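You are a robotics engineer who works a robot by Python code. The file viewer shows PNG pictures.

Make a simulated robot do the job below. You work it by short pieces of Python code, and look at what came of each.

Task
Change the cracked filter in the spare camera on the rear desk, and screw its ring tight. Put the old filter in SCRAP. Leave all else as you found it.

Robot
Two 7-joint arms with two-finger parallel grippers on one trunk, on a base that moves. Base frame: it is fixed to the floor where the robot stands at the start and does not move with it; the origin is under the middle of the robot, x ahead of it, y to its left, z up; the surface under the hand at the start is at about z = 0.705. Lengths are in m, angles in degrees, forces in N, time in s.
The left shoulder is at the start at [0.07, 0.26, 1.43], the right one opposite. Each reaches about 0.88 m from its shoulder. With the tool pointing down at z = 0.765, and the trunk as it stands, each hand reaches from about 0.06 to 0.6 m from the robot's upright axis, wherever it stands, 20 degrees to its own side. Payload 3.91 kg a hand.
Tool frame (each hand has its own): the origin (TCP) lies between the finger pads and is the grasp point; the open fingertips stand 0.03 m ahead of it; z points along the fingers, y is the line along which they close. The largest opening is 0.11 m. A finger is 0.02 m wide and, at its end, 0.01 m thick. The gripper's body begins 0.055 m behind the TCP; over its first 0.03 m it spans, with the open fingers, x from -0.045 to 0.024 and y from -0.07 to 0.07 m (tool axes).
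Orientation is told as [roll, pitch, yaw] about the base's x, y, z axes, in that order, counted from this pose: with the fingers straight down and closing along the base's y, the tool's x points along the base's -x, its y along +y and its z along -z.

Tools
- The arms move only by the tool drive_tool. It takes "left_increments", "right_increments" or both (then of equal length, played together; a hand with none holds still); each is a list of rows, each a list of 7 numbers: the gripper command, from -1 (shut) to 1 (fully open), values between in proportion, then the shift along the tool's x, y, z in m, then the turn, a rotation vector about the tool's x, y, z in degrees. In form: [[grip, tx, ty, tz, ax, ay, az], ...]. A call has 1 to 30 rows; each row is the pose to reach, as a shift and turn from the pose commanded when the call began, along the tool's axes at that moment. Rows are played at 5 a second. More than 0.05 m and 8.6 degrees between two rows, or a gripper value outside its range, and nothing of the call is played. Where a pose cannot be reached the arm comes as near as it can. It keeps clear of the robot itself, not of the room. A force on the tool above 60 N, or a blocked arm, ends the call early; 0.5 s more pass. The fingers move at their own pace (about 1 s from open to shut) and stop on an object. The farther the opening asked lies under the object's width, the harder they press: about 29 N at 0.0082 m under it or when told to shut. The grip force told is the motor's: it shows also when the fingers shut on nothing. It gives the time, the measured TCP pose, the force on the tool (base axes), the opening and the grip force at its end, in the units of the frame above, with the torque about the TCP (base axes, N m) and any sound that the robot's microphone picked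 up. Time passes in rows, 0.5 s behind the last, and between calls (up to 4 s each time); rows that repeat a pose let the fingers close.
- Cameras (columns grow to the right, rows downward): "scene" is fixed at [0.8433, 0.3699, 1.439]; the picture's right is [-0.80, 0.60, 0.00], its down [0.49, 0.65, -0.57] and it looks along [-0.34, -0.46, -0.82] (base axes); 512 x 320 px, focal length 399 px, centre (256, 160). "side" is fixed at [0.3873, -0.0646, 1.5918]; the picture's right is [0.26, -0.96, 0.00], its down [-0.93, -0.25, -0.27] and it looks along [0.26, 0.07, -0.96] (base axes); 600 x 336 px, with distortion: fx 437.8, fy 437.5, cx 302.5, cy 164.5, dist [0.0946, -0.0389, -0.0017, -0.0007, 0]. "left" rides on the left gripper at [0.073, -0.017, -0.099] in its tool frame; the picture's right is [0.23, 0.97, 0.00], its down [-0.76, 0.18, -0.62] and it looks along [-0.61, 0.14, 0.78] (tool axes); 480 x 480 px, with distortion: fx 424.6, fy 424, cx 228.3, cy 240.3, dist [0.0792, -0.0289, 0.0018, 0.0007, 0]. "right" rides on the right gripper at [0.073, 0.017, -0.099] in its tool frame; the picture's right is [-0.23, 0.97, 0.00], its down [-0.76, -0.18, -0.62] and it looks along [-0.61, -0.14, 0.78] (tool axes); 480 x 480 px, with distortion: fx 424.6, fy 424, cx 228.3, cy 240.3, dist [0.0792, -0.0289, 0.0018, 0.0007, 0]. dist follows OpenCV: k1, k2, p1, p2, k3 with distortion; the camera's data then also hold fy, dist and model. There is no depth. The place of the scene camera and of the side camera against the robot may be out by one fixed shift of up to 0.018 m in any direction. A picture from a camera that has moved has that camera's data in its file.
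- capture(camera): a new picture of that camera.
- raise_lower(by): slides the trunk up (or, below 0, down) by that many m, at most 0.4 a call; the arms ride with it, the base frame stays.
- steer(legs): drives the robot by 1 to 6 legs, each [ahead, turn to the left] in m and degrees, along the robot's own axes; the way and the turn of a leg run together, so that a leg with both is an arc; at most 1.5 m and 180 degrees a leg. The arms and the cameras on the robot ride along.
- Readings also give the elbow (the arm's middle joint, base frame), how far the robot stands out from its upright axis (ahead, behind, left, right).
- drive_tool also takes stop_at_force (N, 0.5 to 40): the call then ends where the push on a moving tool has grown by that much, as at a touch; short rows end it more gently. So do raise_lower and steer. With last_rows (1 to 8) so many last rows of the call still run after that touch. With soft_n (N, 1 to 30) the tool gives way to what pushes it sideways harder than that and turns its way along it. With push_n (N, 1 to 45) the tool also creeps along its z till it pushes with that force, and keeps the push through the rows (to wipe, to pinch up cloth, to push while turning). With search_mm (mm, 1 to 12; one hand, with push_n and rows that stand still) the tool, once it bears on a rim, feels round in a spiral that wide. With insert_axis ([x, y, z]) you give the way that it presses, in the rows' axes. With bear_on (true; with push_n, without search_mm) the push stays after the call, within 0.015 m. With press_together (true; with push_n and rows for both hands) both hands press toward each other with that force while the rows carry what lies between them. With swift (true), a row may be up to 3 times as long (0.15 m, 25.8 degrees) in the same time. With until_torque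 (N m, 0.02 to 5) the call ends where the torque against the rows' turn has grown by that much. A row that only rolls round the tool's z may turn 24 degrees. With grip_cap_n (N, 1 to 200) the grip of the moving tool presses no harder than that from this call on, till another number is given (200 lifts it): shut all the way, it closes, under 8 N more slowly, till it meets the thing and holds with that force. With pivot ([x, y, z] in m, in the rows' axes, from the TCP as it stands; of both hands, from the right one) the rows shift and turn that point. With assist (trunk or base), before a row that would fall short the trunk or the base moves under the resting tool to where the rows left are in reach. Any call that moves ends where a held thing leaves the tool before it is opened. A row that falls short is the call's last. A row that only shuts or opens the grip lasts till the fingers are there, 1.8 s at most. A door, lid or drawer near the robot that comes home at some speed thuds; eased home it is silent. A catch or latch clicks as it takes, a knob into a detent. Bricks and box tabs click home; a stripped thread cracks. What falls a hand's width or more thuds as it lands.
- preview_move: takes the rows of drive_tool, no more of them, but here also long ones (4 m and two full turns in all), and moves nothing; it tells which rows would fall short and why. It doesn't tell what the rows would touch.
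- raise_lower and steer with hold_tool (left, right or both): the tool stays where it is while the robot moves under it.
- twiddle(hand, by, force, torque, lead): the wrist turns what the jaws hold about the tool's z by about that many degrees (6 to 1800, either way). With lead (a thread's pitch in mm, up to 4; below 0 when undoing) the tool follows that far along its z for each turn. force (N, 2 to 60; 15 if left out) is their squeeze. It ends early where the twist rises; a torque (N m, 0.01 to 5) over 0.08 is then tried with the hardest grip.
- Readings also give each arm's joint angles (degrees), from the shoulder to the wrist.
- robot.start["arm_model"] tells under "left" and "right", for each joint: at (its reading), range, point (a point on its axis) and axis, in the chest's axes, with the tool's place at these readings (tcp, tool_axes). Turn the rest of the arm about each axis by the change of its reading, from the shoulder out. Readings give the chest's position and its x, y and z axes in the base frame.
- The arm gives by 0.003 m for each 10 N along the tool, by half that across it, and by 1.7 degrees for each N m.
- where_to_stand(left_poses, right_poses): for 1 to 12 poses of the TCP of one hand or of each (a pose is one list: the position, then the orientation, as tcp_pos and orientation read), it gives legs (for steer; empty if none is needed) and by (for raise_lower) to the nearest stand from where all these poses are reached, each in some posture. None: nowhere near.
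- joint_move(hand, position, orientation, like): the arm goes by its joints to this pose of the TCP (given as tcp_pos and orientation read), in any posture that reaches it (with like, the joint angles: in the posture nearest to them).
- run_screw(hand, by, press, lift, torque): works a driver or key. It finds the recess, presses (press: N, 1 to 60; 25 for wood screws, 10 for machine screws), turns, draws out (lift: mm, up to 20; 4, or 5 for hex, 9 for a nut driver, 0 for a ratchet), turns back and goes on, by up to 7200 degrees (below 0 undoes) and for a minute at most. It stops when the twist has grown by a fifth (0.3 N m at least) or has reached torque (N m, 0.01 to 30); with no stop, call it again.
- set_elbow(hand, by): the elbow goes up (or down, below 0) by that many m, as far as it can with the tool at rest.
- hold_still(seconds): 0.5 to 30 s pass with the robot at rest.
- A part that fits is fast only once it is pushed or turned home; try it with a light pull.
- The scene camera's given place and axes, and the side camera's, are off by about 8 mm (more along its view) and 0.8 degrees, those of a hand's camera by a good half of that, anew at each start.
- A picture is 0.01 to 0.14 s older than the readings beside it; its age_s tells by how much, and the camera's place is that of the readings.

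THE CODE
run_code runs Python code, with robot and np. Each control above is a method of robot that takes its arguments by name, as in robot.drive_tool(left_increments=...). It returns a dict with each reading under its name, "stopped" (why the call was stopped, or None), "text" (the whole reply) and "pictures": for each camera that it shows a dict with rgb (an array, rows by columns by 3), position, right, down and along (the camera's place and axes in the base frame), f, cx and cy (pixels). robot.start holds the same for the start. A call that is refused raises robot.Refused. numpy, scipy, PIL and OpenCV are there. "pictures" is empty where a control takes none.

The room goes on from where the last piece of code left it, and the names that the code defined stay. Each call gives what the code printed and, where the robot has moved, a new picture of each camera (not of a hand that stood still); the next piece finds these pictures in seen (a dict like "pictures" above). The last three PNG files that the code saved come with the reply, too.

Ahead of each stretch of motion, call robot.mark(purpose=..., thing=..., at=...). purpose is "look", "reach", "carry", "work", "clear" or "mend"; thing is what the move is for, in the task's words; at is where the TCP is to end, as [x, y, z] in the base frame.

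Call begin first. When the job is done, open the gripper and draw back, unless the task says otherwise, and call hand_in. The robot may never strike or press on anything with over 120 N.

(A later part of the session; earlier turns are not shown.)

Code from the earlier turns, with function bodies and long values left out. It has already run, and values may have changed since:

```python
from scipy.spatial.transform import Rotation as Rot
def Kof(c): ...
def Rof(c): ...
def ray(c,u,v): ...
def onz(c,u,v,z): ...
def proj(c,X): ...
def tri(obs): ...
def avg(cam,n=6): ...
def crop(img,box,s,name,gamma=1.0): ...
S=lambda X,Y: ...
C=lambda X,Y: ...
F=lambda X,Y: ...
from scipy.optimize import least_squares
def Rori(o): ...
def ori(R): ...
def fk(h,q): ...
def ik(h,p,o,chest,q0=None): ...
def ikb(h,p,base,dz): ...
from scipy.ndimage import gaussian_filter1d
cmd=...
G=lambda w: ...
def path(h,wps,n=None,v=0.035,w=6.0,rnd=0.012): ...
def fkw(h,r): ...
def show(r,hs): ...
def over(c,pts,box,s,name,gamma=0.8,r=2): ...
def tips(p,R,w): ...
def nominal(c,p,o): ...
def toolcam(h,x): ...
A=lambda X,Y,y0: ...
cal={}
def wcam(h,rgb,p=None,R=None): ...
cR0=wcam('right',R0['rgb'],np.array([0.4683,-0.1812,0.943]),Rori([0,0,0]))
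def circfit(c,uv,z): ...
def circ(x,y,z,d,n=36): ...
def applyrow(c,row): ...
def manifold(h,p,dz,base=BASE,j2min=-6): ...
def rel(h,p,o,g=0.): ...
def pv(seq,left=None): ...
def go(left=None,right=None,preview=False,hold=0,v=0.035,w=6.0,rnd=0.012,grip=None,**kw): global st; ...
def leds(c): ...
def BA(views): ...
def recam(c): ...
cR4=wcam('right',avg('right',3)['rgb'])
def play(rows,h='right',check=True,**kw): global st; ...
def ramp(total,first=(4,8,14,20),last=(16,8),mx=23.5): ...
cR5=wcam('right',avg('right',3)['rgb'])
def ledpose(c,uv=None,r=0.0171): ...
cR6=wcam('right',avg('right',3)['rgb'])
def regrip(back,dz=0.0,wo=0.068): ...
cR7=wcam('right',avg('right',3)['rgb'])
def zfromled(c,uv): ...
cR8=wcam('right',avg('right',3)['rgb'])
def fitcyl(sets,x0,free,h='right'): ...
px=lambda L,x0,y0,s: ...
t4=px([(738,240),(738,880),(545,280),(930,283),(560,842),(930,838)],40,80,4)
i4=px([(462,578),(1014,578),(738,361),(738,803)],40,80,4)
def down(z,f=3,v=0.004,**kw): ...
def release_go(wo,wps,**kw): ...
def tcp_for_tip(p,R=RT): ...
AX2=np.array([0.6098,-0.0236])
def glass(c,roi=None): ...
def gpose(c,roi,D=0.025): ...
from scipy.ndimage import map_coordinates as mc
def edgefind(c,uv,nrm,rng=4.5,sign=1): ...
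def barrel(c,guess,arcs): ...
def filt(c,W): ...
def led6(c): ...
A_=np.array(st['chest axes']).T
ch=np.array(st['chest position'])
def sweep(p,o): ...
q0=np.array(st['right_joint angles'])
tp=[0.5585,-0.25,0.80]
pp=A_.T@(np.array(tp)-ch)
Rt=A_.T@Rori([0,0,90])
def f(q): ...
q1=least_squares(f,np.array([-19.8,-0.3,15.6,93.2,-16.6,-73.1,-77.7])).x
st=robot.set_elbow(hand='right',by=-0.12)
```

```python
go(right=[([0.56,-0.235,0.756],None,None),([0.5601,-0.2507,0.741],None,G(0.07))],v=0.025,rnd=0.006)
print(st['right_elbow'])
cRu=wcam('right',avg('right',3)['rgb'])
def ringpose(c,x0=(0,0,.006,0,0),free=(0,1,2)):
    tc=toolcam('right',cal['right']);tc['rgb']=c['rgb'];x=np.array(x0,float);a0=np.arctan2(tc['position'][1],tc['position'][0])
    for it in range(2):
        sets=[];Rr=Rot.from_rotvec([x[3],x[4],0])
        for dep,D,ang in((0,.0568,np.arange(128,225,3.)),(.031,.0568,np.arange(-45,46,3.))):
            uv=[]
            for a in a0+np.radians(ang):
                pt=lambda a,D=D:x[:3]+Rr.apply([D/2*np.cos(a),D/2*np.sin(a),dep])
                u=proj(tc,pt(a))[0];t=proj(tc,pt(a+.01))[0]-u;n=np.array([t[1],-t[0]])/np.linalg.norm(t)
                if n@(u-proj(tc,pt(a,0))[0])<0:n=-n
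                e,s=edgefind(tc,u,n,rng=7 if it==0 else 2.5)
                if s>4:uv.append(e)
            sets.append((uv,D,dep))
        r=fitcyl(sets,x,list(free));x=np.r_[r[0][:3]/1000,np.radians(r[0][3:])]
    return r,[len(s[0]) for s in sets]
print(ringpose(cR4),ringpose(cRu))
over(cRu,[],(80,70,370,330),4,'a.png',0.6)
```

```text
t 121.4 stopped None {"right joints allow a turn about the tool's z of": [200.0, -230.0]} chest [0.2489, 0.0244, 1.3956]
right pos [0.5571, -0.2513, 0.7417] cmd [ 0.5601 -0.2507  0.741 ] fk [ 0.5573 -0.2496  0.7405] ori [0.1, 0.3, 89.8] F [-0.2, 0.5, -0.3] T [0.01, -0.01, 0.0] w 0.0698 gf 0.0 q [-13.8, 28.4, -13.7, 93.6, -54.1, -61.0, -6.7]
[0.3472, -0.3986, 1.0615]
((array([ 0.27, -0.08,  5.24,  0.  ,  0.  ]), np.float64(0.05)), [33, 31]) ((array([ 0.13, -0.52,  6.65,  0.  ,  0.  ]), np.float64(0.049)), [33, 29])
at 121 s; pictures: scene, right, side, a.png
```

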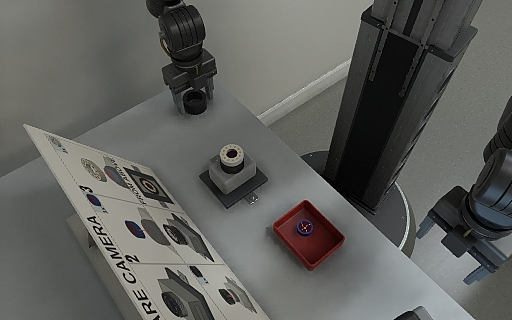

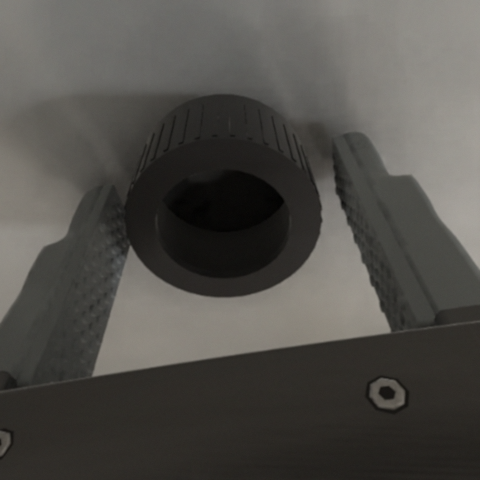

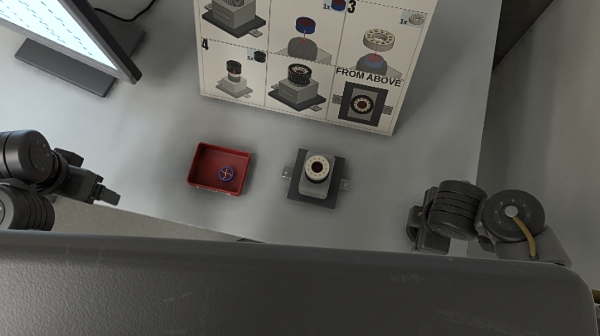

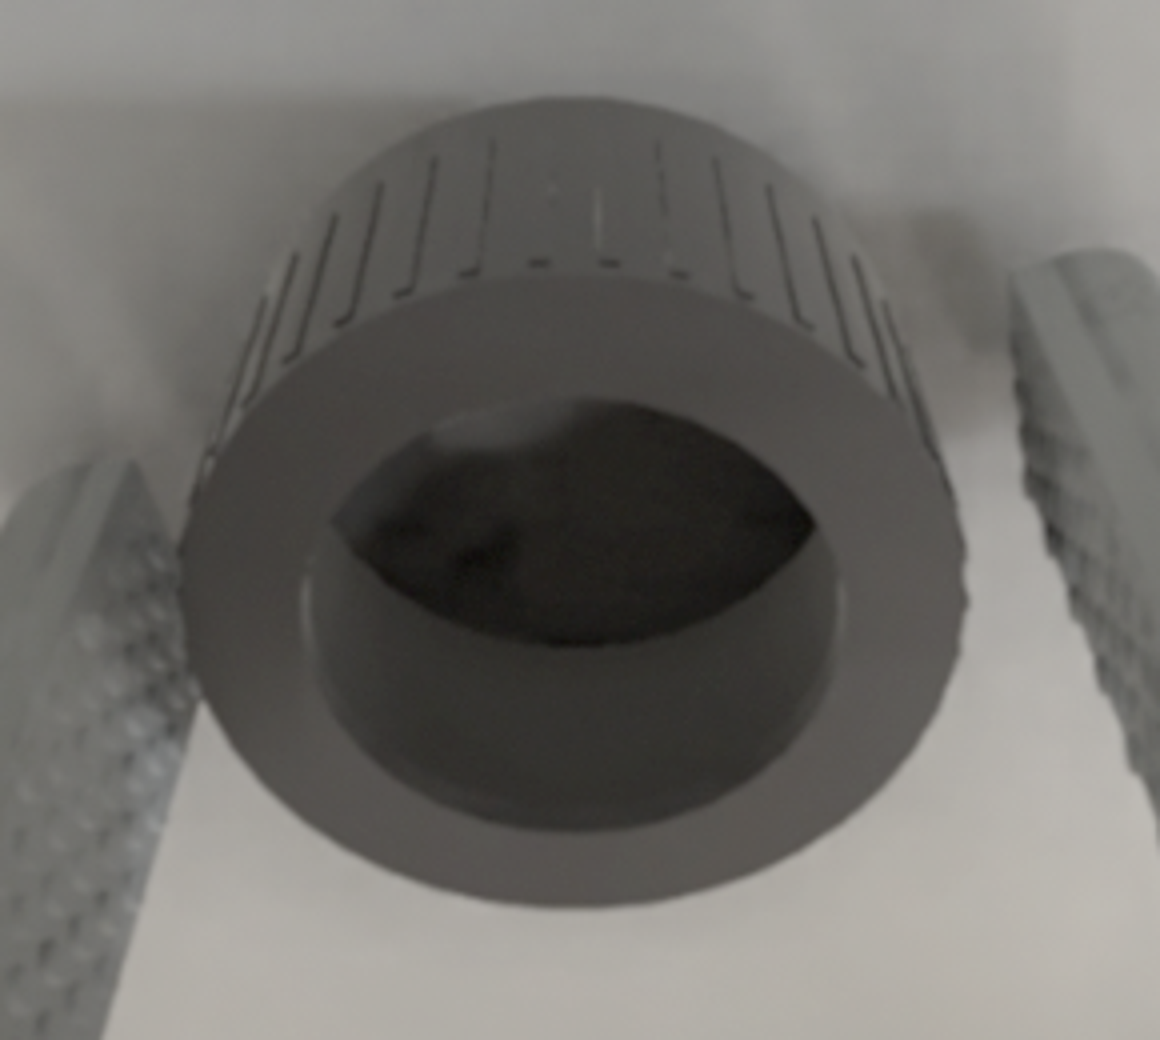

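```python
play([[-1,0,-0.0003,0,0,0,0]],grip_cap_n=200)
robot.mark(purpose='carry',thing="spare camera's ring",at=[0.608,-0.025,0.814])
go(right=[([0.562,-0.235,0.765],None,None),([0.585,-0.125,0.84],[0,0,120],None),([0.6094,-0.0252,0.845],[0,0,170],None)],w=7,rnd=0.008)
print(st['right_elbow'])
cRv=wcam('right',avg('right',3)['rgb'])
print(ringpose(cRv),barrel(cRv,AX2,[(.759,.0478,np.arange(-60,61,3.))]),leds(cRv))
over(cRv,[],(90,40,360,320),4.5,'a.png',0.55)
```

```text
t 122.6 stopped None {"right joints allow a turn about the tool's z of": [200.0, -230.0]} chest [0.2489, 0.0244, 1.3956]
right pos [0.5587, -0.2495, 0.7406] cmd [ 0.5604 -0.2507  0.741 ] fk [ 0.5579 -0.2498  0.7402] ori [0.1, 0.2, 89.8] F [-0.5, -0.1, 0.3] T [0.02, -0.01, 0.01] w 0.0543 gf 28.4 q [-13.7, 28.4, -13.8, 93.5, -54.0, -61.1, -6.8]
t 126.5 stopped None {"right joints allow a turn about the tool's z of": [160.0, -200.0]} chest [0.2491, 0.0244, 1.3959]
right pos [0.6084, -0.0257, 0.8454] cmd [ 0.6094 -0.0252  0.845 ] fk [ 0.6082 -0.0247  0.8444] ori [0.1, -0.1, 170.0] F [0.5, -0.6, -0.1] T [0.01, -0.01, 0.02] w 0.0545 gf 28.4 q [54.5, 17.5, -102.8, 98.9, -71.1, -37.0, 10.1]
[0.6769, -0.2457, 1.1789]
((array([1.04, 0.05, 5.71, 0.  , 0.  ]), np.float64(0.413)), [22, 24]) (array([ 0.6092, -0.0251,  0.0013]), 41, np.float64(0.034)) [(array([261.5, 188.2]), 70), (array([200. , 199.4]), 33), (array([243.2, 200.3]), 75), (array([221.4, 203.7]), 78)]
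at 126 s; pictures: scene, right, side, a.png
```

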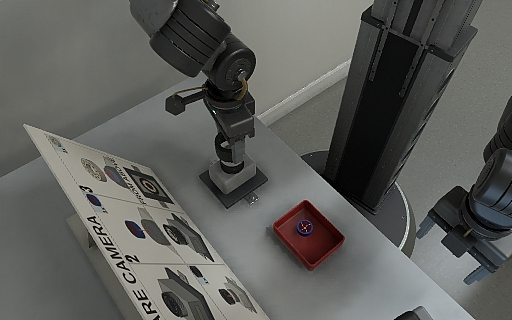

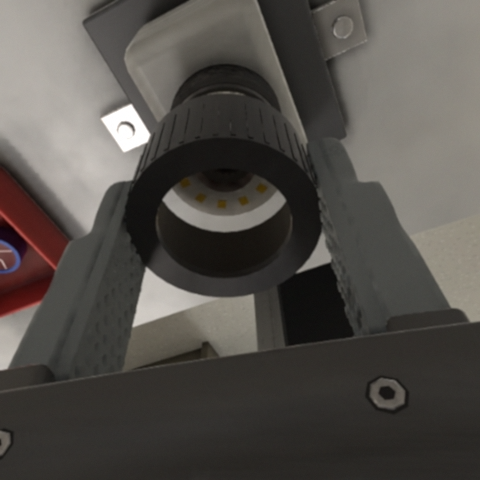

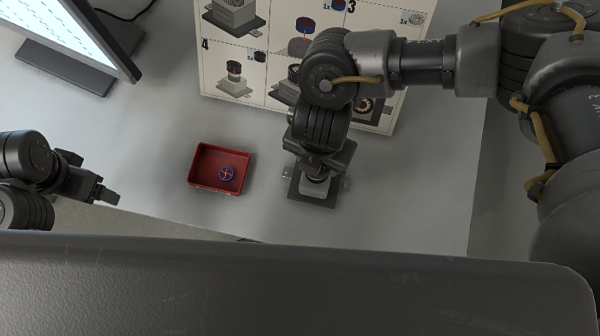

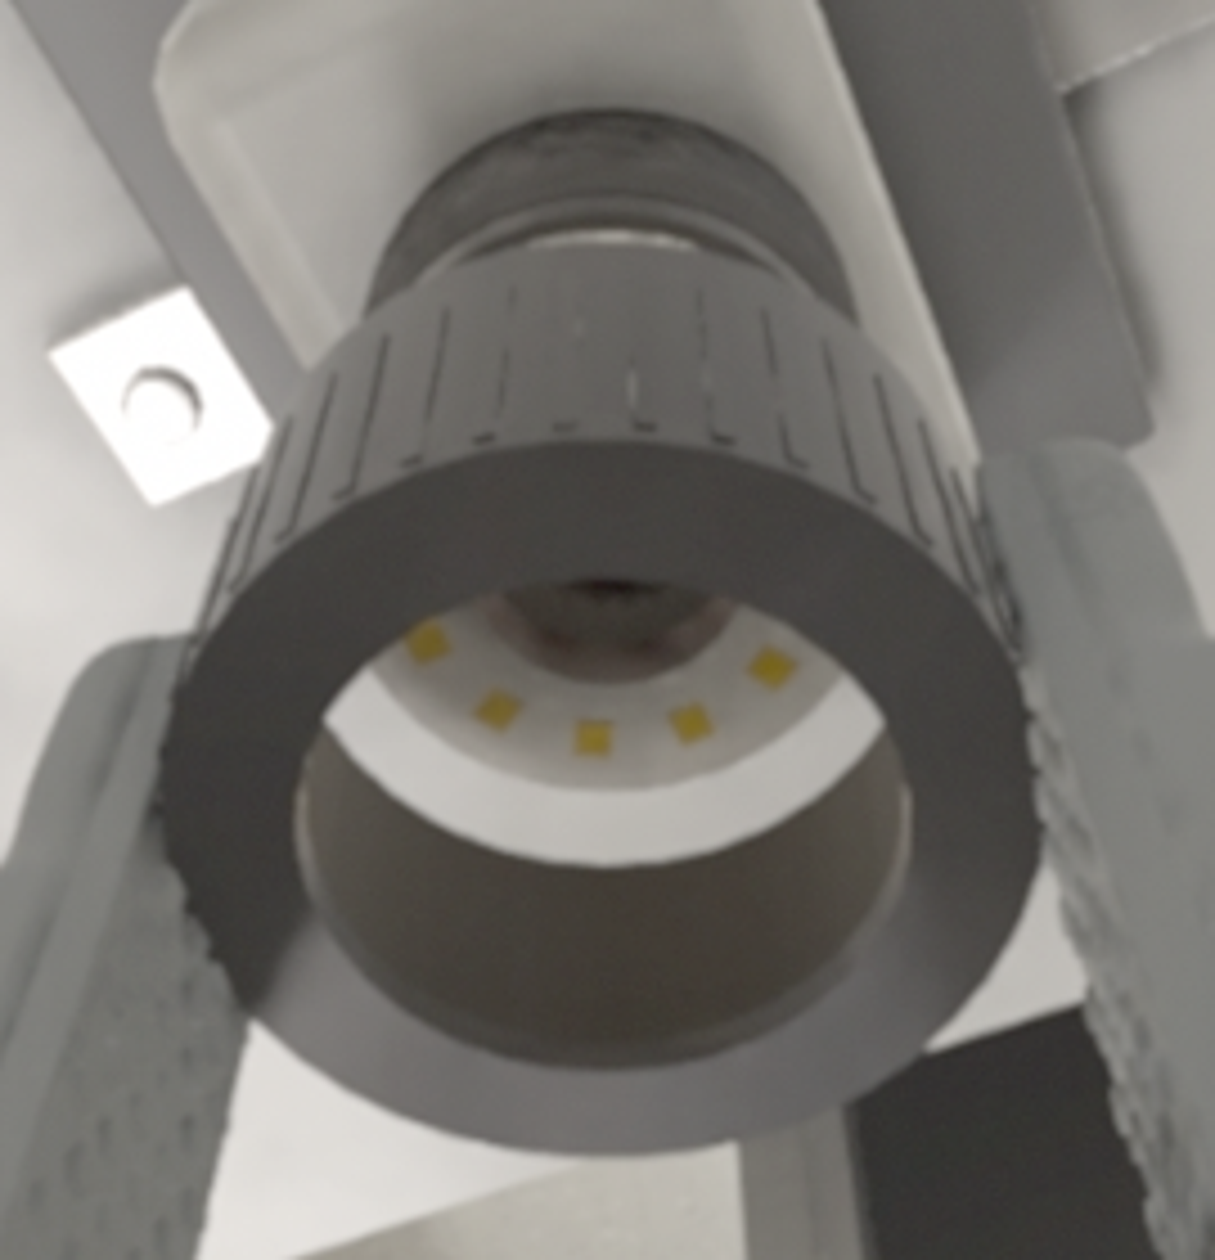

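```python
down(0.808,f=4,v=0.0045)
cRw=wcam('right',avg('right',3)['rgb'])
print(ringpose(cRw),leds(cRw))
over(cRw,[],(90,40,360,320),4.5,'a.png',0.55)
```

```text
t 129.1 stopped stopped in row 11 (right hand): the force on the tool changed by as much as was asked; the commanded pose now lies on the row's line, as far along as the tool got {"right joints allow a turn about the tool's z of": [180.0, -190.0], 'stopped in row 11 (right hand)': "the force on the tool changed by as much as was asked; the commanded pose now lies on the row's line, as far along as the tool got"} chest [0.249, 0.0244, 1.3959]
right pos [0.6071, -0.025, 0.8119] cmd [ 0.6073 -0.025   0.8122] fk [ 0.6075 -0.025   0.8125] ori [0.1, -0.1, 170.0] F [1.0, 0.9, 0.5] T [0.02, 0.04, 0.0] w 0.0545 gf 28.9 q [51.6, 17.1, -103.8, 93.0, -65.3, -37.8, 3.2]
((array([ 1.74, -0.08,  5.23,  0.  ,  0.  ]), np.float64(0.275)), [33, 25]) [(array([254.5, 175.8]), 35), (array([274.5, 192.9]), 106), (array([171.9, 209.7]), 30), (array([278.2, 216.1]), 106), (array([179.7, 229.5]), 16), (array([267. , 237.2]), 96), (array([244.7, 248.1]), 27)]
at 129 s; pictures: scene, right, side, a.png
```

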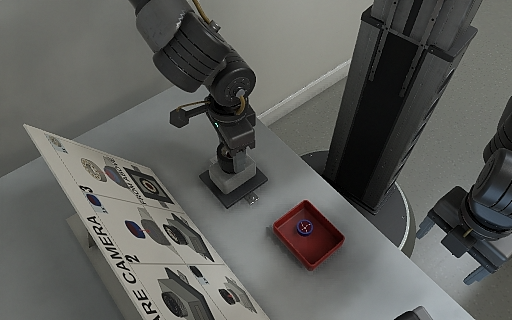

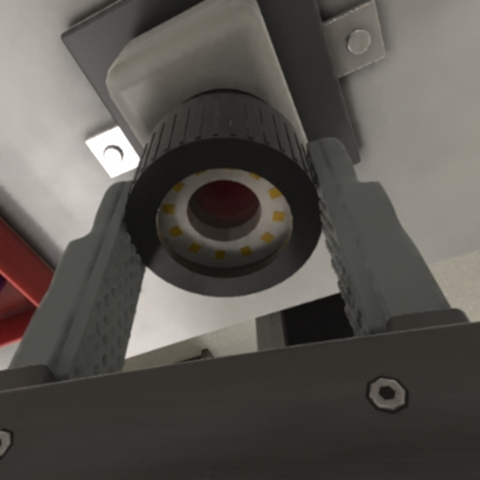

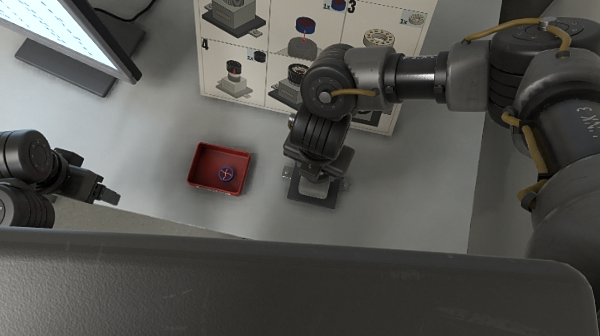

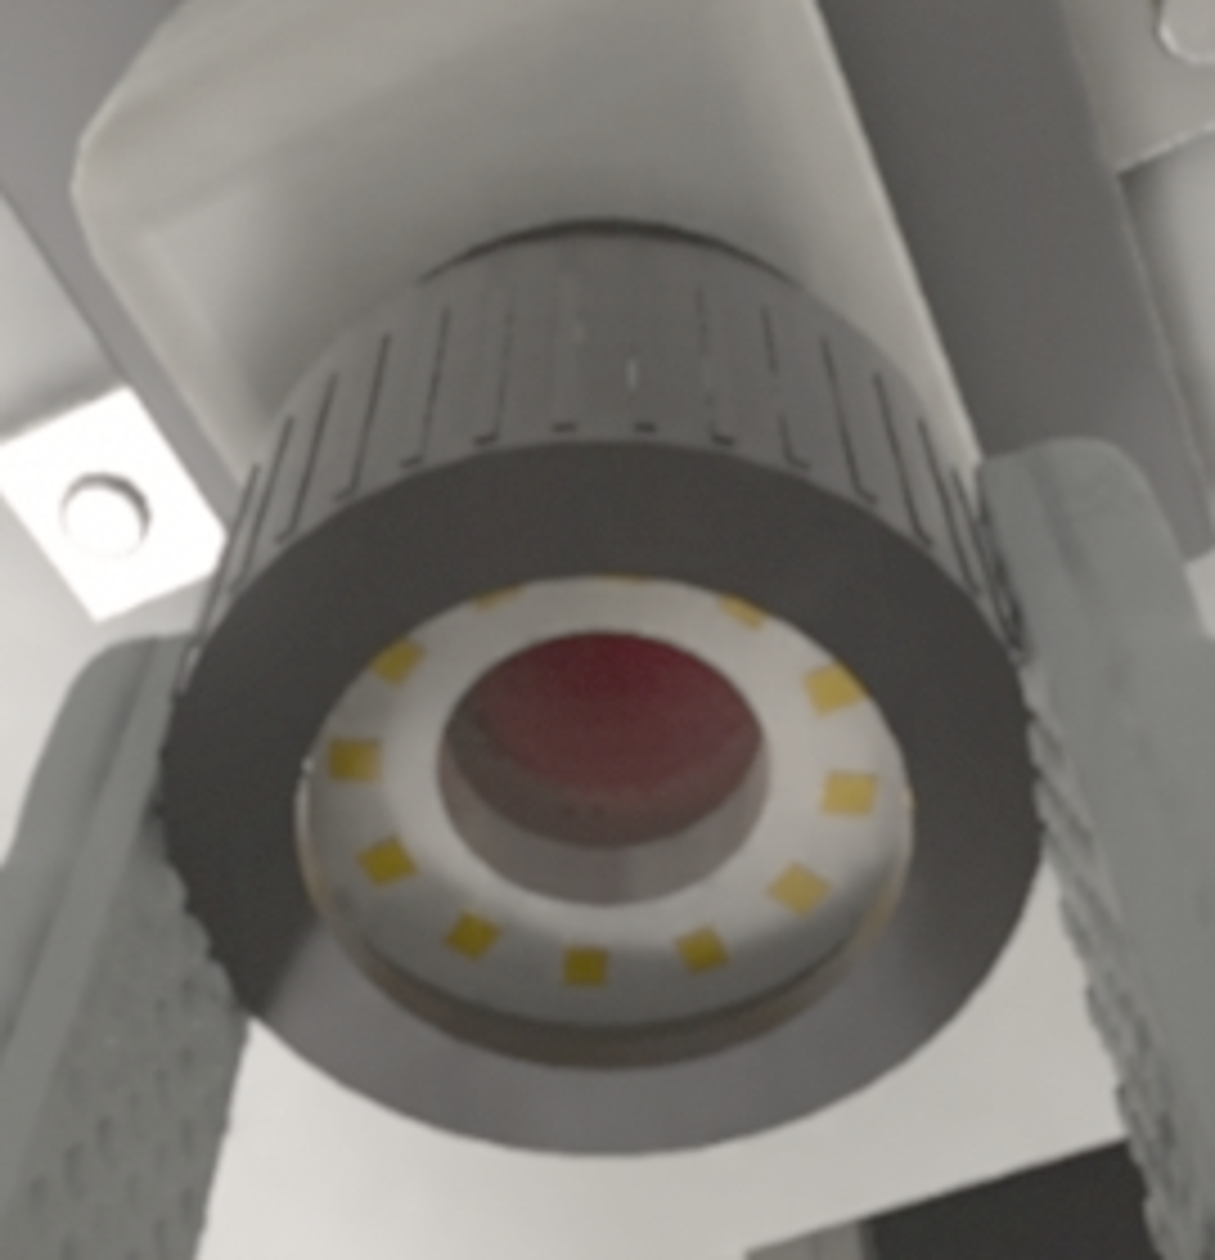

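```python
robot.mark(purpose='work',thing="spare camera's ring",at=[0.608,-0.025,0.806])
an=ramp(160,first=(6,12,18))
play([[-1,0,0,0.0012+a/360*0.002,0,0,a] for a in an],until_torque=0.4);done=160
assert not st['stopped']
regrip(-320,dz=-0.0010)
an=ramp(320,first=(8,16))
play([[-1,0,0,0.0006+a/360*0.002,0,0,a] for a in an],until_torque=0.4);done+=320
cRx=wcam('right',avg('right',3)['rgb'])
over(cRx,[],(90,40,360,320),4.5,'a.png',0.55)
```

```text
t 131.5 stopped None {"right joints allow a turn about the tool's z of": [20.0, -350.0]} chest [0.2491, 0.0245, 1.3953]
right pos [0.6094, -0.0249, 0.8117] cmd [ 0.6094 -0.0252  0.8101] fk [ 0.6091 -0.0243  0.8116] ori [0.0, 0.0, 9.5] F [3.1, 0.3, 3.2] T [0.02, 0.01, -0.01] w 0.0545 gf 28.6 q [41.1, 18.8, -85.5, 90.9, -75.0, -45.7, 155.4]
t 137.0 stopped None {"right joints allow a turn about the tool's z of": [340.0, -30.0]} chest [0.2489, 0.0245, 1.3956]
right pos [0.6078, -0.024, 0.8123] cmd [ 0.6094 -0.0252  0.8111] fk [ 0.6079 -0.0244  0.8117] ori [0.1, -0.2, -29.9] F [-0.4, -0.1, 0.8] T [0.04, -0.01, -0.03] w 0.0551 gf 28.3 q [65.6, 9.3, -129.6, 95.4, -48.0, -27.8, -144.8]
t 140.6 stopped None {"right joints allow a turn about the tool's z of": [20.0, -350.0]} chest [0.2487, 0.0244, 1.3957]
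right pos [0.6072, -0.0247, 0.8113] cmd [ 0.6094 -0.0252  0.8087] fk [ 0.6081 -0.0253  0.8099] ori [0.1, 0.0, 9.6] F [-0.7, -0.2, 2.0] T [-0.01, 0.02, 0.02] w 0.0551 gf 28.5 q [40.3, 18.9, -84.6, 90.6, -75.0, -46.3, 154.3]
at 141 s; pictures: scene, right, side, a.png
```

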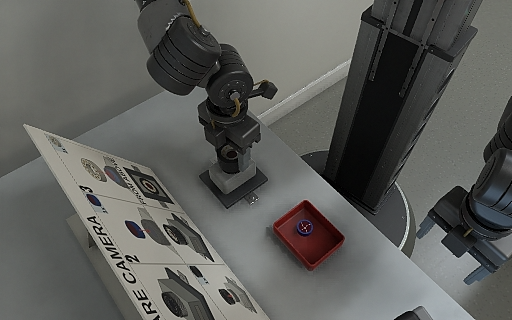

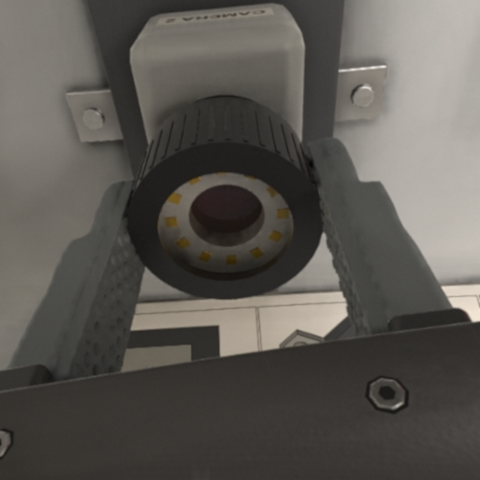

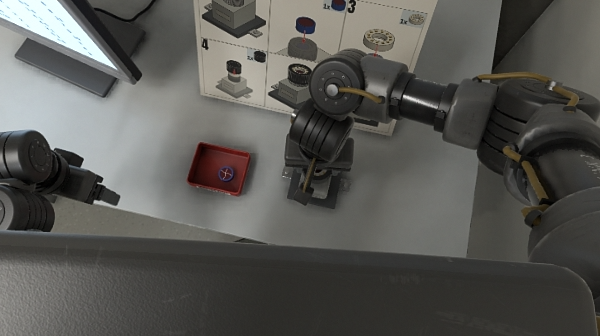

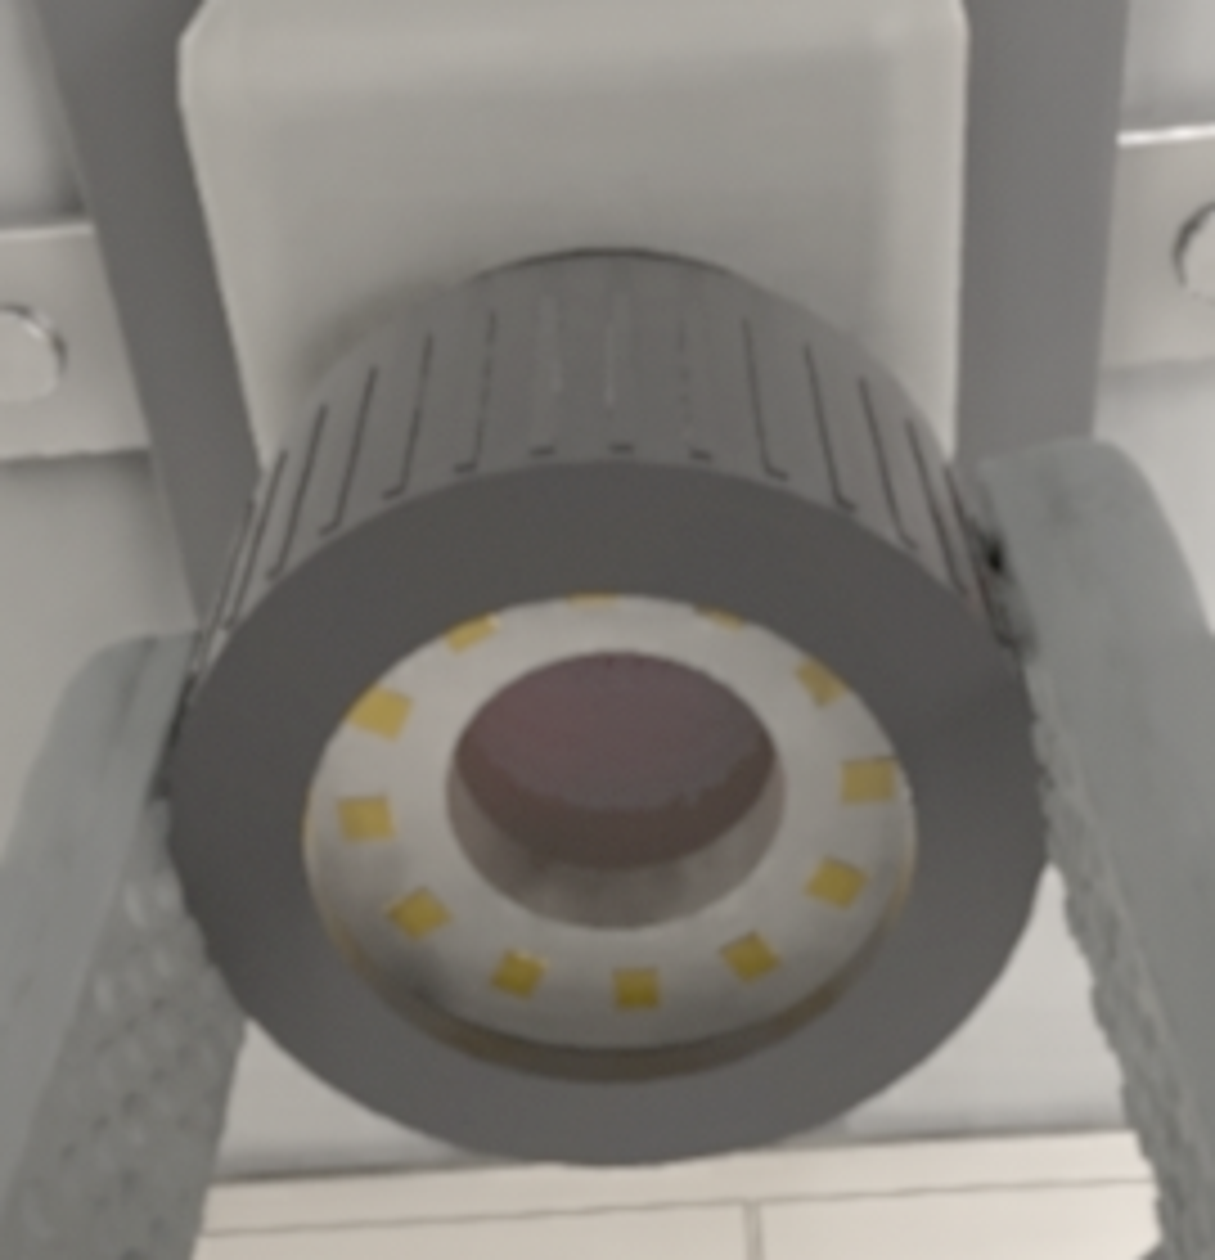

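```python
def gap(c):
    g=c['rgb'].astype(float).mean(2)[:,218:233].mean(1);g=gaussian_filter1d(np.log(g+5),0.8);t=np.arange(0,479,.05);p=np.gradient(mc(g,[t],order=3))
    pk=lambda a,b,s:t[(t>a)&(t<b)][np.argmax(s*p[(t>a)&(t<b)])]
    near=pk(160,178,1);hole=pk(near+4,200,-1);far=pk(236,258,1)
    return round(near,2),round(hole,2),round(far,2),round((hole+far)/2-near,2)
for n_,c in(('tight',cR4),('240',cR5),('380',cR6),('680',cR7),('980',cR8),('w',cRw),('x',cRx)):print(n_,gap(c))
regrip(-320,dz=-0.0005)
an=ramp(320,first=(8,16))
play([[-1,0,0,0.0003+a/360*0.002,0,0,a] for a in an],until_torque=0.3);done+=320
cRy=wcam('right',avg('right',3)['rgb']);print(gap(cRy))
```

```text
tight (np.float64(170.05), np.float64(192.05), np.float64(253.65), np.float64(52.8))
240 (np.float64(170.4), np.float64(189.05), np.float64(250.5), np.float64(49.38))
380 (np.float64(170.35), np.float64(187.75), np.float64(249.0), np.float64(48.02))
680 (np.float64(169.35), np.float64(183.6), np.float64(245.15), np.float64(45.02))
980 (np.float64(169.65), np.float64(181.15), np.float64(242.6), np.float64(42.22))
w (np.float64(167.8), np.float64(180.3), np.float64(240.5), np.float64(42.6))
x (np.float64(171.9), np.float64(184.75), np.float64(245.75), np.float64(43.35))
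t 145.9 stopped None {"right joints allow a turn about the tool's z of": [340.0, -30.0]} chest [0.249, 0.0245, 1.3953]
right pos [0.6073, -0.0245, 0.8108] cmd [ 0.6094 -0.0252  0.8092] fk [ 0.6084 -0.024   0.8096] ori [0.1, 0.1, -29.8] F [-0.8, 0.8, -0.5] T [-0.01, 0.01, 0.01] w 0.0554 gf 29.0 q [65.0, 9.6, -128.8, 94.9, -48.4, -28.0, -145.6]
t 149.6 stopped None {"right joints allow a turn about the tool's z of": [20.0, -350.0]} chest [0.249, 0.0246, 1.3955]
right pos [0.6065, -0.0256, 0.8086] cmd [ 0.6094 -0.0252  0.8071] fk [ 0.6078 -0.0249  0.8073] ori [0.0, 0.1, 9.8] F [-0.7, -2.0, 2.5] T [0.12, 0.17, -0.05] w 0.0554 gf 29.2 q [38.9, 18.8, -82.5, 89.9, -75.6, -47.3, 152.6]
(np.float64(172.8), np.float64(189.1), np.float64(250.25), np.float64(46.88))
at 150 s; pictures: scene, side
```

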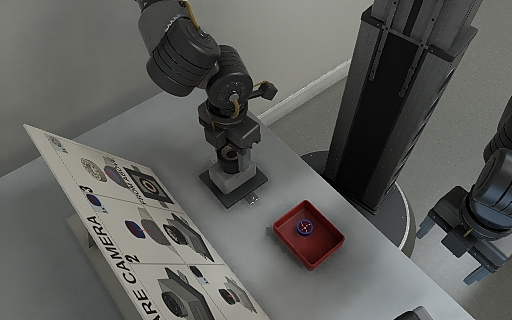

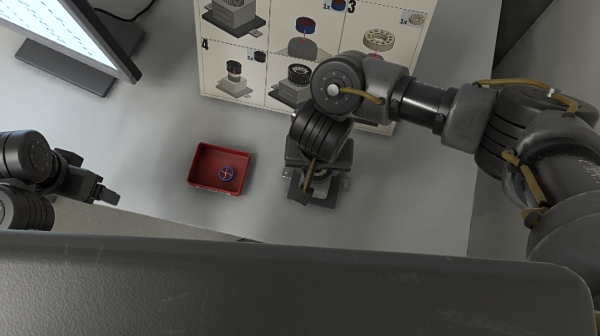

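```python
regrip(-320,dz=-0.0008)
an=ramp(320,first=(8,16))
play([[-1,0,0,a/360*0.002,0,0,a] for a in an],until_torque=0.3);done+=320
cRz=wcam('right',avg('right',3)['rgb']);print(gap(cRz))
over(cRz,[],(90,40,360,320),4.5,'a.png',0.55)
```

```text
t 154.7 stopped None {"right joints allow a turn about the tool's z of": [340.0, -30.0]} chest [0.249, 0.0245, 1.3952]
right pos [0.6072, -0.0243, 0.8083] cmd [ 0.6094 -0.0252  0.8079] fk [ 0.6086 -0.0249  0.8084] ori [0.2, -0.1, -30.0] F [0.3, -0.8, 0.2] T [0.04, -0.1, 0.04] w 0.0549 gf 28.5 q [64.8, 9.8, -128.7, 94.8, -48.3, -28.2, -145.8]
t 158.3 stopped stopped in row 16 (right hand): the torque grew by the amount asked; the commanded pose is now the measured one {"right joints allow a turn about the tool's z of": [50.0, -330.0], 'stopped in row 16 (right hand)': 'the torque grew by the amount asked; the commanded pose is now the measured one'} chest [0.249, 0.0246, 1.3955]
right pos [0.6081, -0.0254, 0.8073] cmd [ 0.6094 -0.0252  0.8062] fk [ 0.6082 -0.0243  0.8072] ori [-0.1, -0.1, 34.5] F [-1.9, -2.5, 1.8] T [0.05, -0.04, -0.05] w 0.0543 gf 28.2 q [41.2, 18.7, -86.6, 90.3, -73.5, -45.7, 129.8]
(np.float64(171.45), np.float64(191.15), np.float64(252.0), np.float64(50.12))
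at 158 s; pictures: scene, right, side, a.png
```

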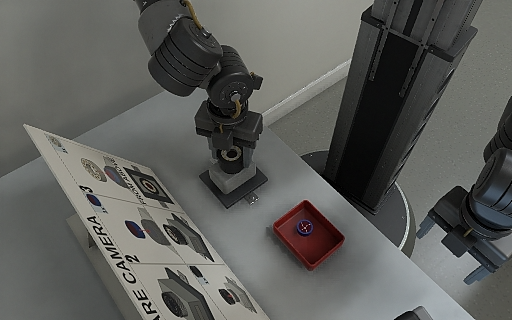

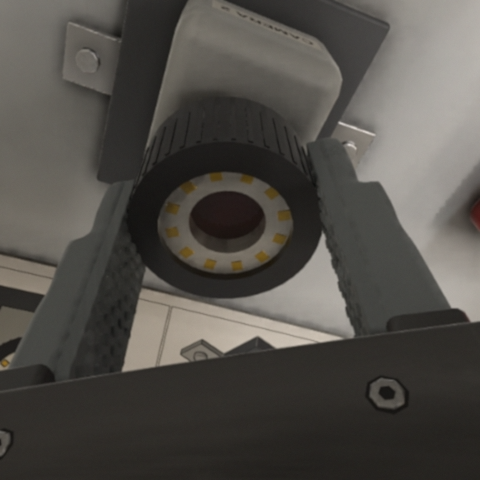

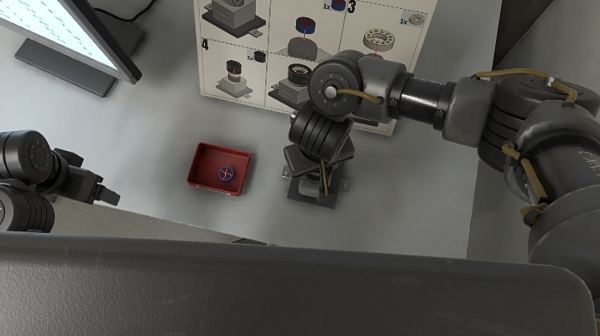

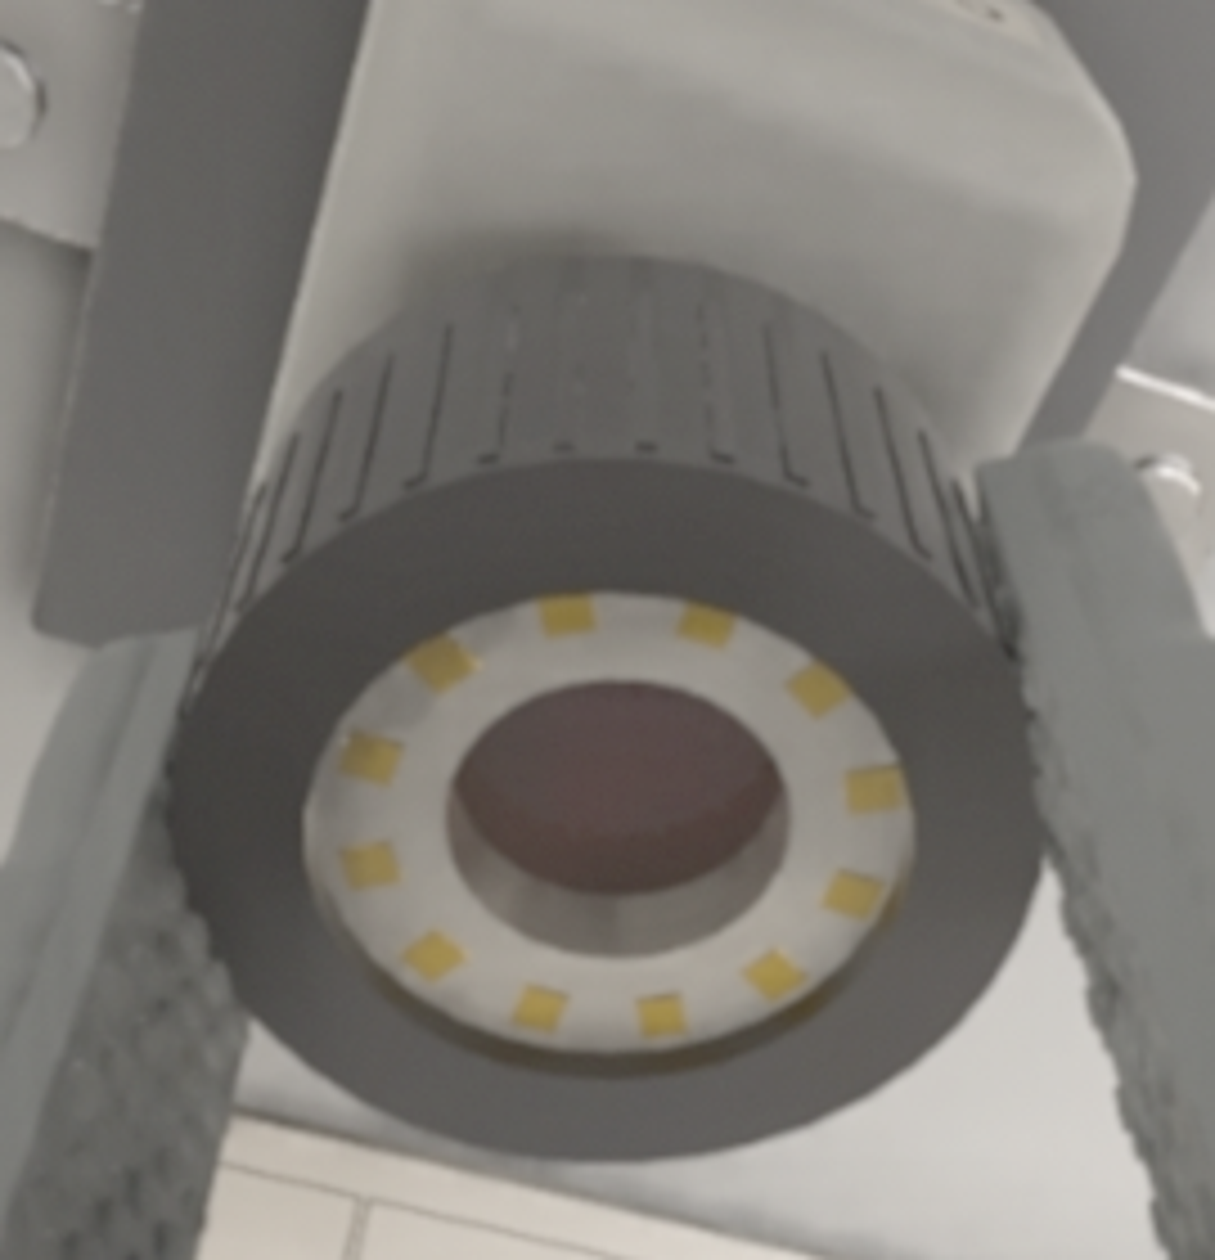

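```python
def sync():
    cmd['right'][0]=(np.array(st['right_tcp_pos'])+fkw('right',st))/2+[0.0014,0,0];cmd['right'][1]=Rori([0,0,st['right_orientation'][2]])
sync();cRz=wcam('right',cRz['rgb'])
lz=px([(372,758),(371,866),(434,956),(540,1008),(661,1015),(774,975),(853,894),(874,789),(818,689),(443,664)],90,40,4.5)
l4=px([(506,564),(538,656),(616,722),(720,750),(829,737),(918,683),(966,597),(954,498),(877,418),(539,468)],40,80,4)
iz=px([(303,825),(916,825),(608,592),(608,1079)],90,40,4.5);tz=px([(608,460),(608,1163)],90,40,4.5)
print(ledpose(cRz,lz),fitcyl([(tz,.0568,0),(iz,.04,0)],[0,0,.006,0,0],[0,1,2]))
print(ledpose(cR4,l4),fitcyl([(t4[:2],.0568,0),(i4,.04,0)],[0,0,.006,0,0],[0,1,2]))
play([[-1,0,0,a/360*0.002,0,0,a] for a in np.arange(1.5,42,1.5)],until_torque=0.7)
print(st['text'])
```

```text
(array([ 0.6108, -0.0236,  0.7959]), array([-0.0018,  0.0003,  0.0113])) (array([-1.34, -0.16,  7.54,  0.  ,  0.  ]), np.float64(0.085))
(array([ 0.6099, -0.0261,  0.7968]), array([-0.0003, -0.0002,  0.0092])) (array([ 0.13, -0.08,  5.55,  0.  ,  0.  ]), np.float64(0.135))
t 161.0 stopped stopped in row 12 (right hand): the torque grew by the amount asked; the commanded pose is now the measured one {"right joints allow a turn about the tool's z of": [30.0, -340.0], 'stopped in row 12 (right hand)': 'the torque grew by the amount asked; the commanded pose is now the measured one'} chest [0.2487, 0.0244, 1.3955]
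right pos [0.6087, -0.0247, 0.8062] cmd [ 0.6095 -0.0248  0.807 ] fk [ 0.6088 -0.0246  0.8068] ori [0.0, -0.1, 20.1] F [0.3, -0.9, 0.4] T [-0.01, 0.03, -0.15] w 0.0543 gf 27.8 q [39.2, 18.6, -83.0, 89.6, -75.4, -47.3, 142.6]
time_s: 161.0
left_tcp_pos: [0.4553, 0.3579, 0.833]
left_orientation: [-0.2, -0.1, -0.9]
left_force: [-0.6, 0.6, -0.1]
left_wrist_torque: [0.04, 0.03, -0.02]
left_width: 0.085
left_finger_force: 0.0
left_joint angles: [-21.7, -2.9, 7.0, 115.7, 2.1, -93.8, -21.7]
left_elbow: [0.1645, 0.2554, 1.0342]
right_tcp_pos: [0.6087, -0.0247, 0.8062]
right_orientation: [0.0, -0.1, 20.1]
right_force: [0.3, -0.9, 0.4]
right_wrist_torque: [-0.01, 0.03, -0.15]
right_width: 0.0543
right_finger_force: 27.8
right_joint angles: [39.2, 18.6, -83.0, 89.6, -75.4, -47.3, 142.6]
right_elbow: [0.6166, -0.264, 1.1122]
right joints allow a turn about the tool's z of: [30.0, -340.0]
trunk travel left (down, up): [-0.906, 0.034]
robot x, y, heading: [0.2482, 0.0229, 11.1]
stands out: [0.46, 0.284, 0.348, 0.42]
chest position: [0.2487, 0.0244, 1.3955]
chest axes: [[0.9812, 0.1928, 0.0002], [-0.1928, 0.9812, 0.0], [-0.0002, 0.0, 1.0]]
stopped in row 12 (right hand): the torque grew by the amount asked; the commanded pose is now the measured one
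at 161 s; pictures: scene, right, side
```

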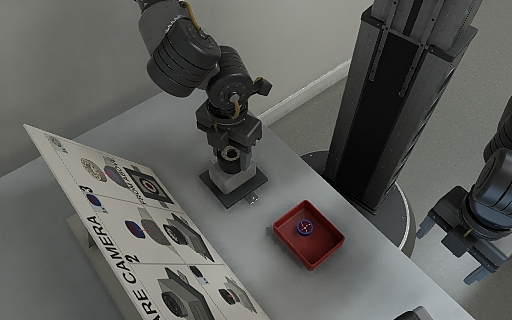

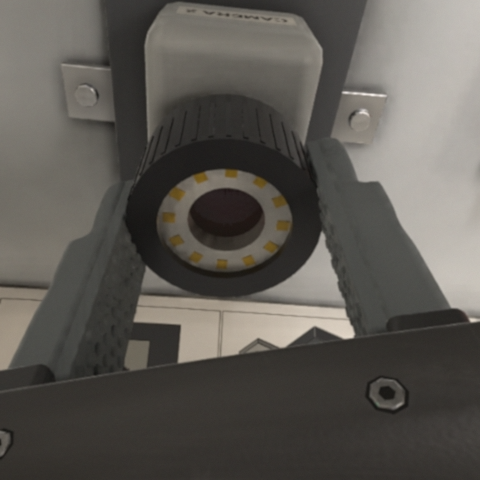

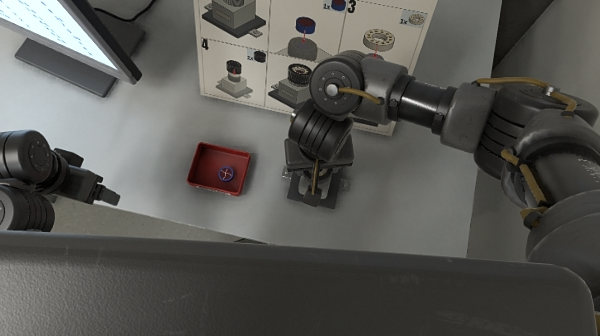

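```python
sync();cRA=wcam('right',avg('right',4)['rgb']);print(gap(cRA))
crop(np.vstack([cRz['rgb'][85:305,100:350],cRA['rgb'][85:305,100:350]]),(0,0,250,440),3.6,'a.png',0.55)
def ribs(c,pose):
    tc=toolcam('right',cal['right']);a=np.radians(np.arange(-45,70,.1));g=np.log(c['rgb'].astype(float).mean(2)+3)
    p=0
    for dep in np.arange(.006,.022,.002):
        uv=proj(tc,np.c_[pose[0]+.028*np.cos(a),pose[1]+.028*np.sin(a),pose[2]+dep+0*a]);p=p+mc(g,[uv[:,1],uv[:,0]],order=1)
    p=p-gaussian_filter1d(p,40)
    from scipy.signal import find_peaks
    return np.degrees(a[find_peaks(-p,distance=60,height=.05)[0]]).round(1)
for c in (cR4,cRz,cRA):
    po=ringpose(c)[0][0];print(po,ribs(c,po/1000),ori(c['tR']))
```

```text
(np.float64(168.55), np.float64(188.3), np.float64(249.9), np.float64(50.55))
[ 0.27 -0.08  5.24  0.    0.  ] [-38.2 -27.1 -17.6  -8.2   1.3   8.   18.2  26.4  35.7  45.2  54.8  66. ] [  0.   0. -70.]
[ 0.52 -1.1   5.06  0.    0.  ] [-43.6 -29.6 -21.9 -13.9  -5.3   3.6  16.6  28.1  37.6  47.3  57.9] [ 0.   0.  34.5]
[ 0.96 -0.76  5.05  0.    0.  ] [-41.4 -33.8 -25.3 -17.1  -8.3   0.6  14.4  25.3  34.5  44.   54.   65.5] [ 0.   0.  20.1]
at 161 s; pictures: a.png
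```

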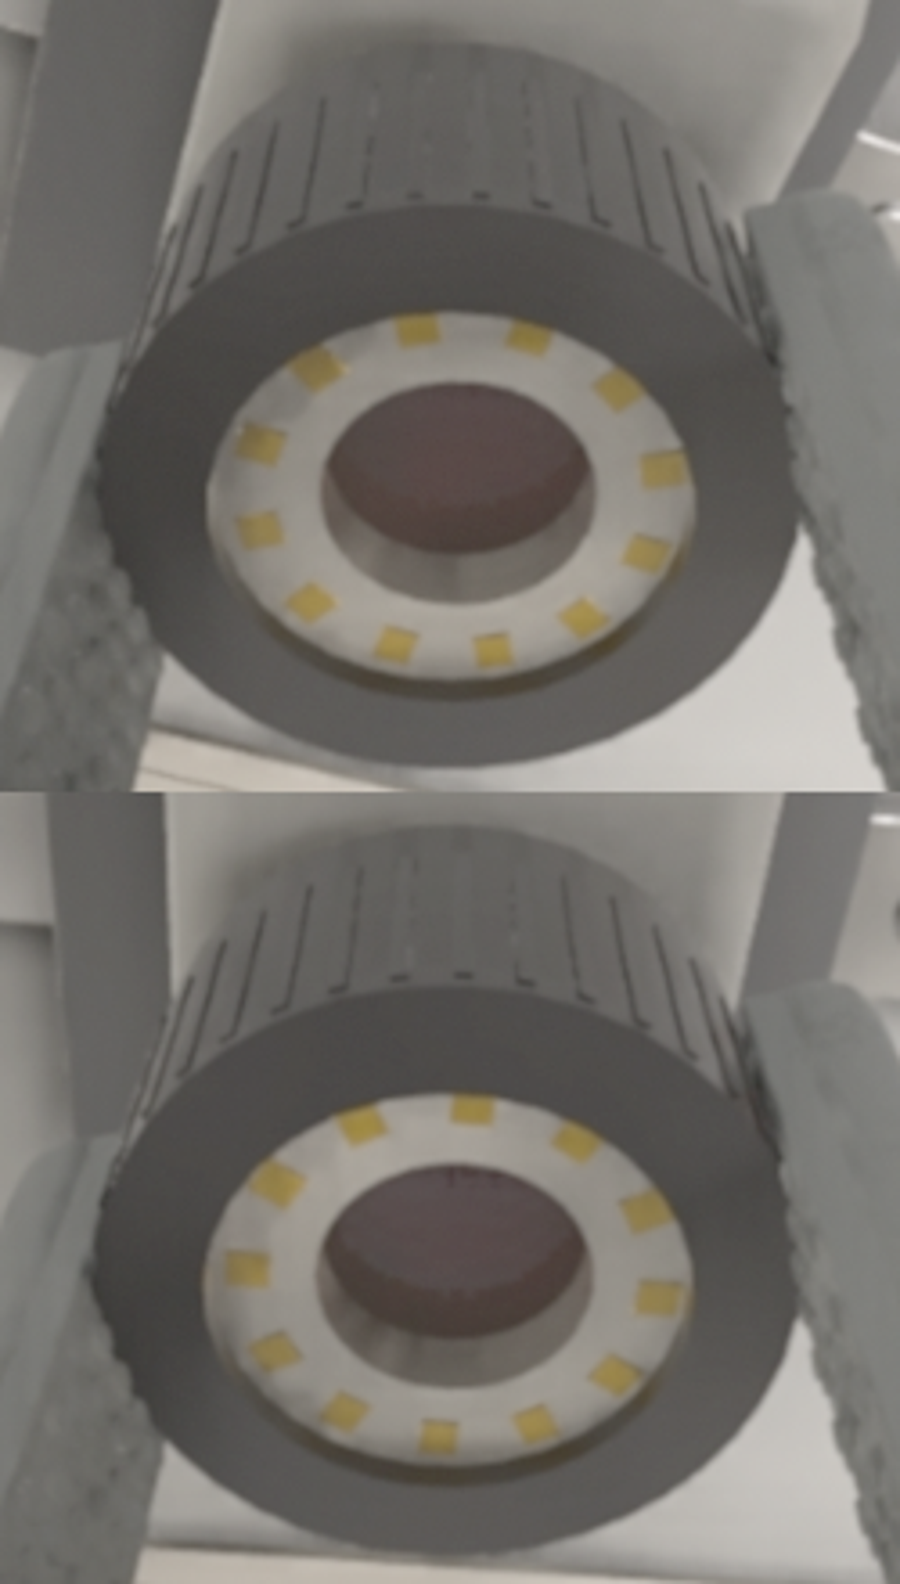

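```python
play([[-1,0,0,0,0,0,a] for a in np.arange(0.75,7.6,0.75)],until_torque=0.9)
sync();cRB=wcam('right',avg('right',4)['rgb']);print(gap(cRB))
for c in (cRA,cRB):
    po=ringpose(c)[0][0];print(po,ribs(c,po/1000),ori(c['tR']))
crop(np.vstack([cRA['rgb'][85:305,100:350],cRB['rgb'][85:305,100:350]]),(0,0,250,440),3.6,'a.png',0.55)
```

```text
t 162.4 stopped stopped in row 5 (right hand): the torque grew by the amount asked; the commanded pose is now the measured one {"right joints allow a turn about the tool's z of": [30.0, -340.0], 'stopped in row 5 (right hand)': 'the torque grew by the amount asked; the commanded pose is now the measured one'} chest [0.2488, 0.0245, 1.3955]
right pos [0.6085, -0.0248, 0.8062] cmd [ 0.6101 -0.0247  0.8065] fk [ 0.6091 -0.0241  0.8072] ori [-0.1, 0.0, 19.5] F [-0.8, 0.1, 0.5] T [-0.01, 0.01, 0.0] w 0.0543 gf 28.6 q [39.1, 18.6, -82.7, 89.6, -75.5, -47.3, 143.0]
(np.float64(169.0), np.float64(188.6), np.float64(250.3), np.float64(50.45))
[ 0.96 -0.76  5.05  0.    0.  ] [-41.4 -33.8 -25.3 -17.1  -8.3   0.6  14.4  25.3  34.5  44.   54.   65.5] [ 0.   0.  20.1]
[ 0.71 -0.64  5.02  0.    0.  ] [-42.3 -34.5 -26.6 -18.   -9.1  -0.2  14.   24.5  33.8  43.3  53.2  64.9] [ 0.   0.  19.5]
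at 162 s; pictures: scene, side, a.png
```

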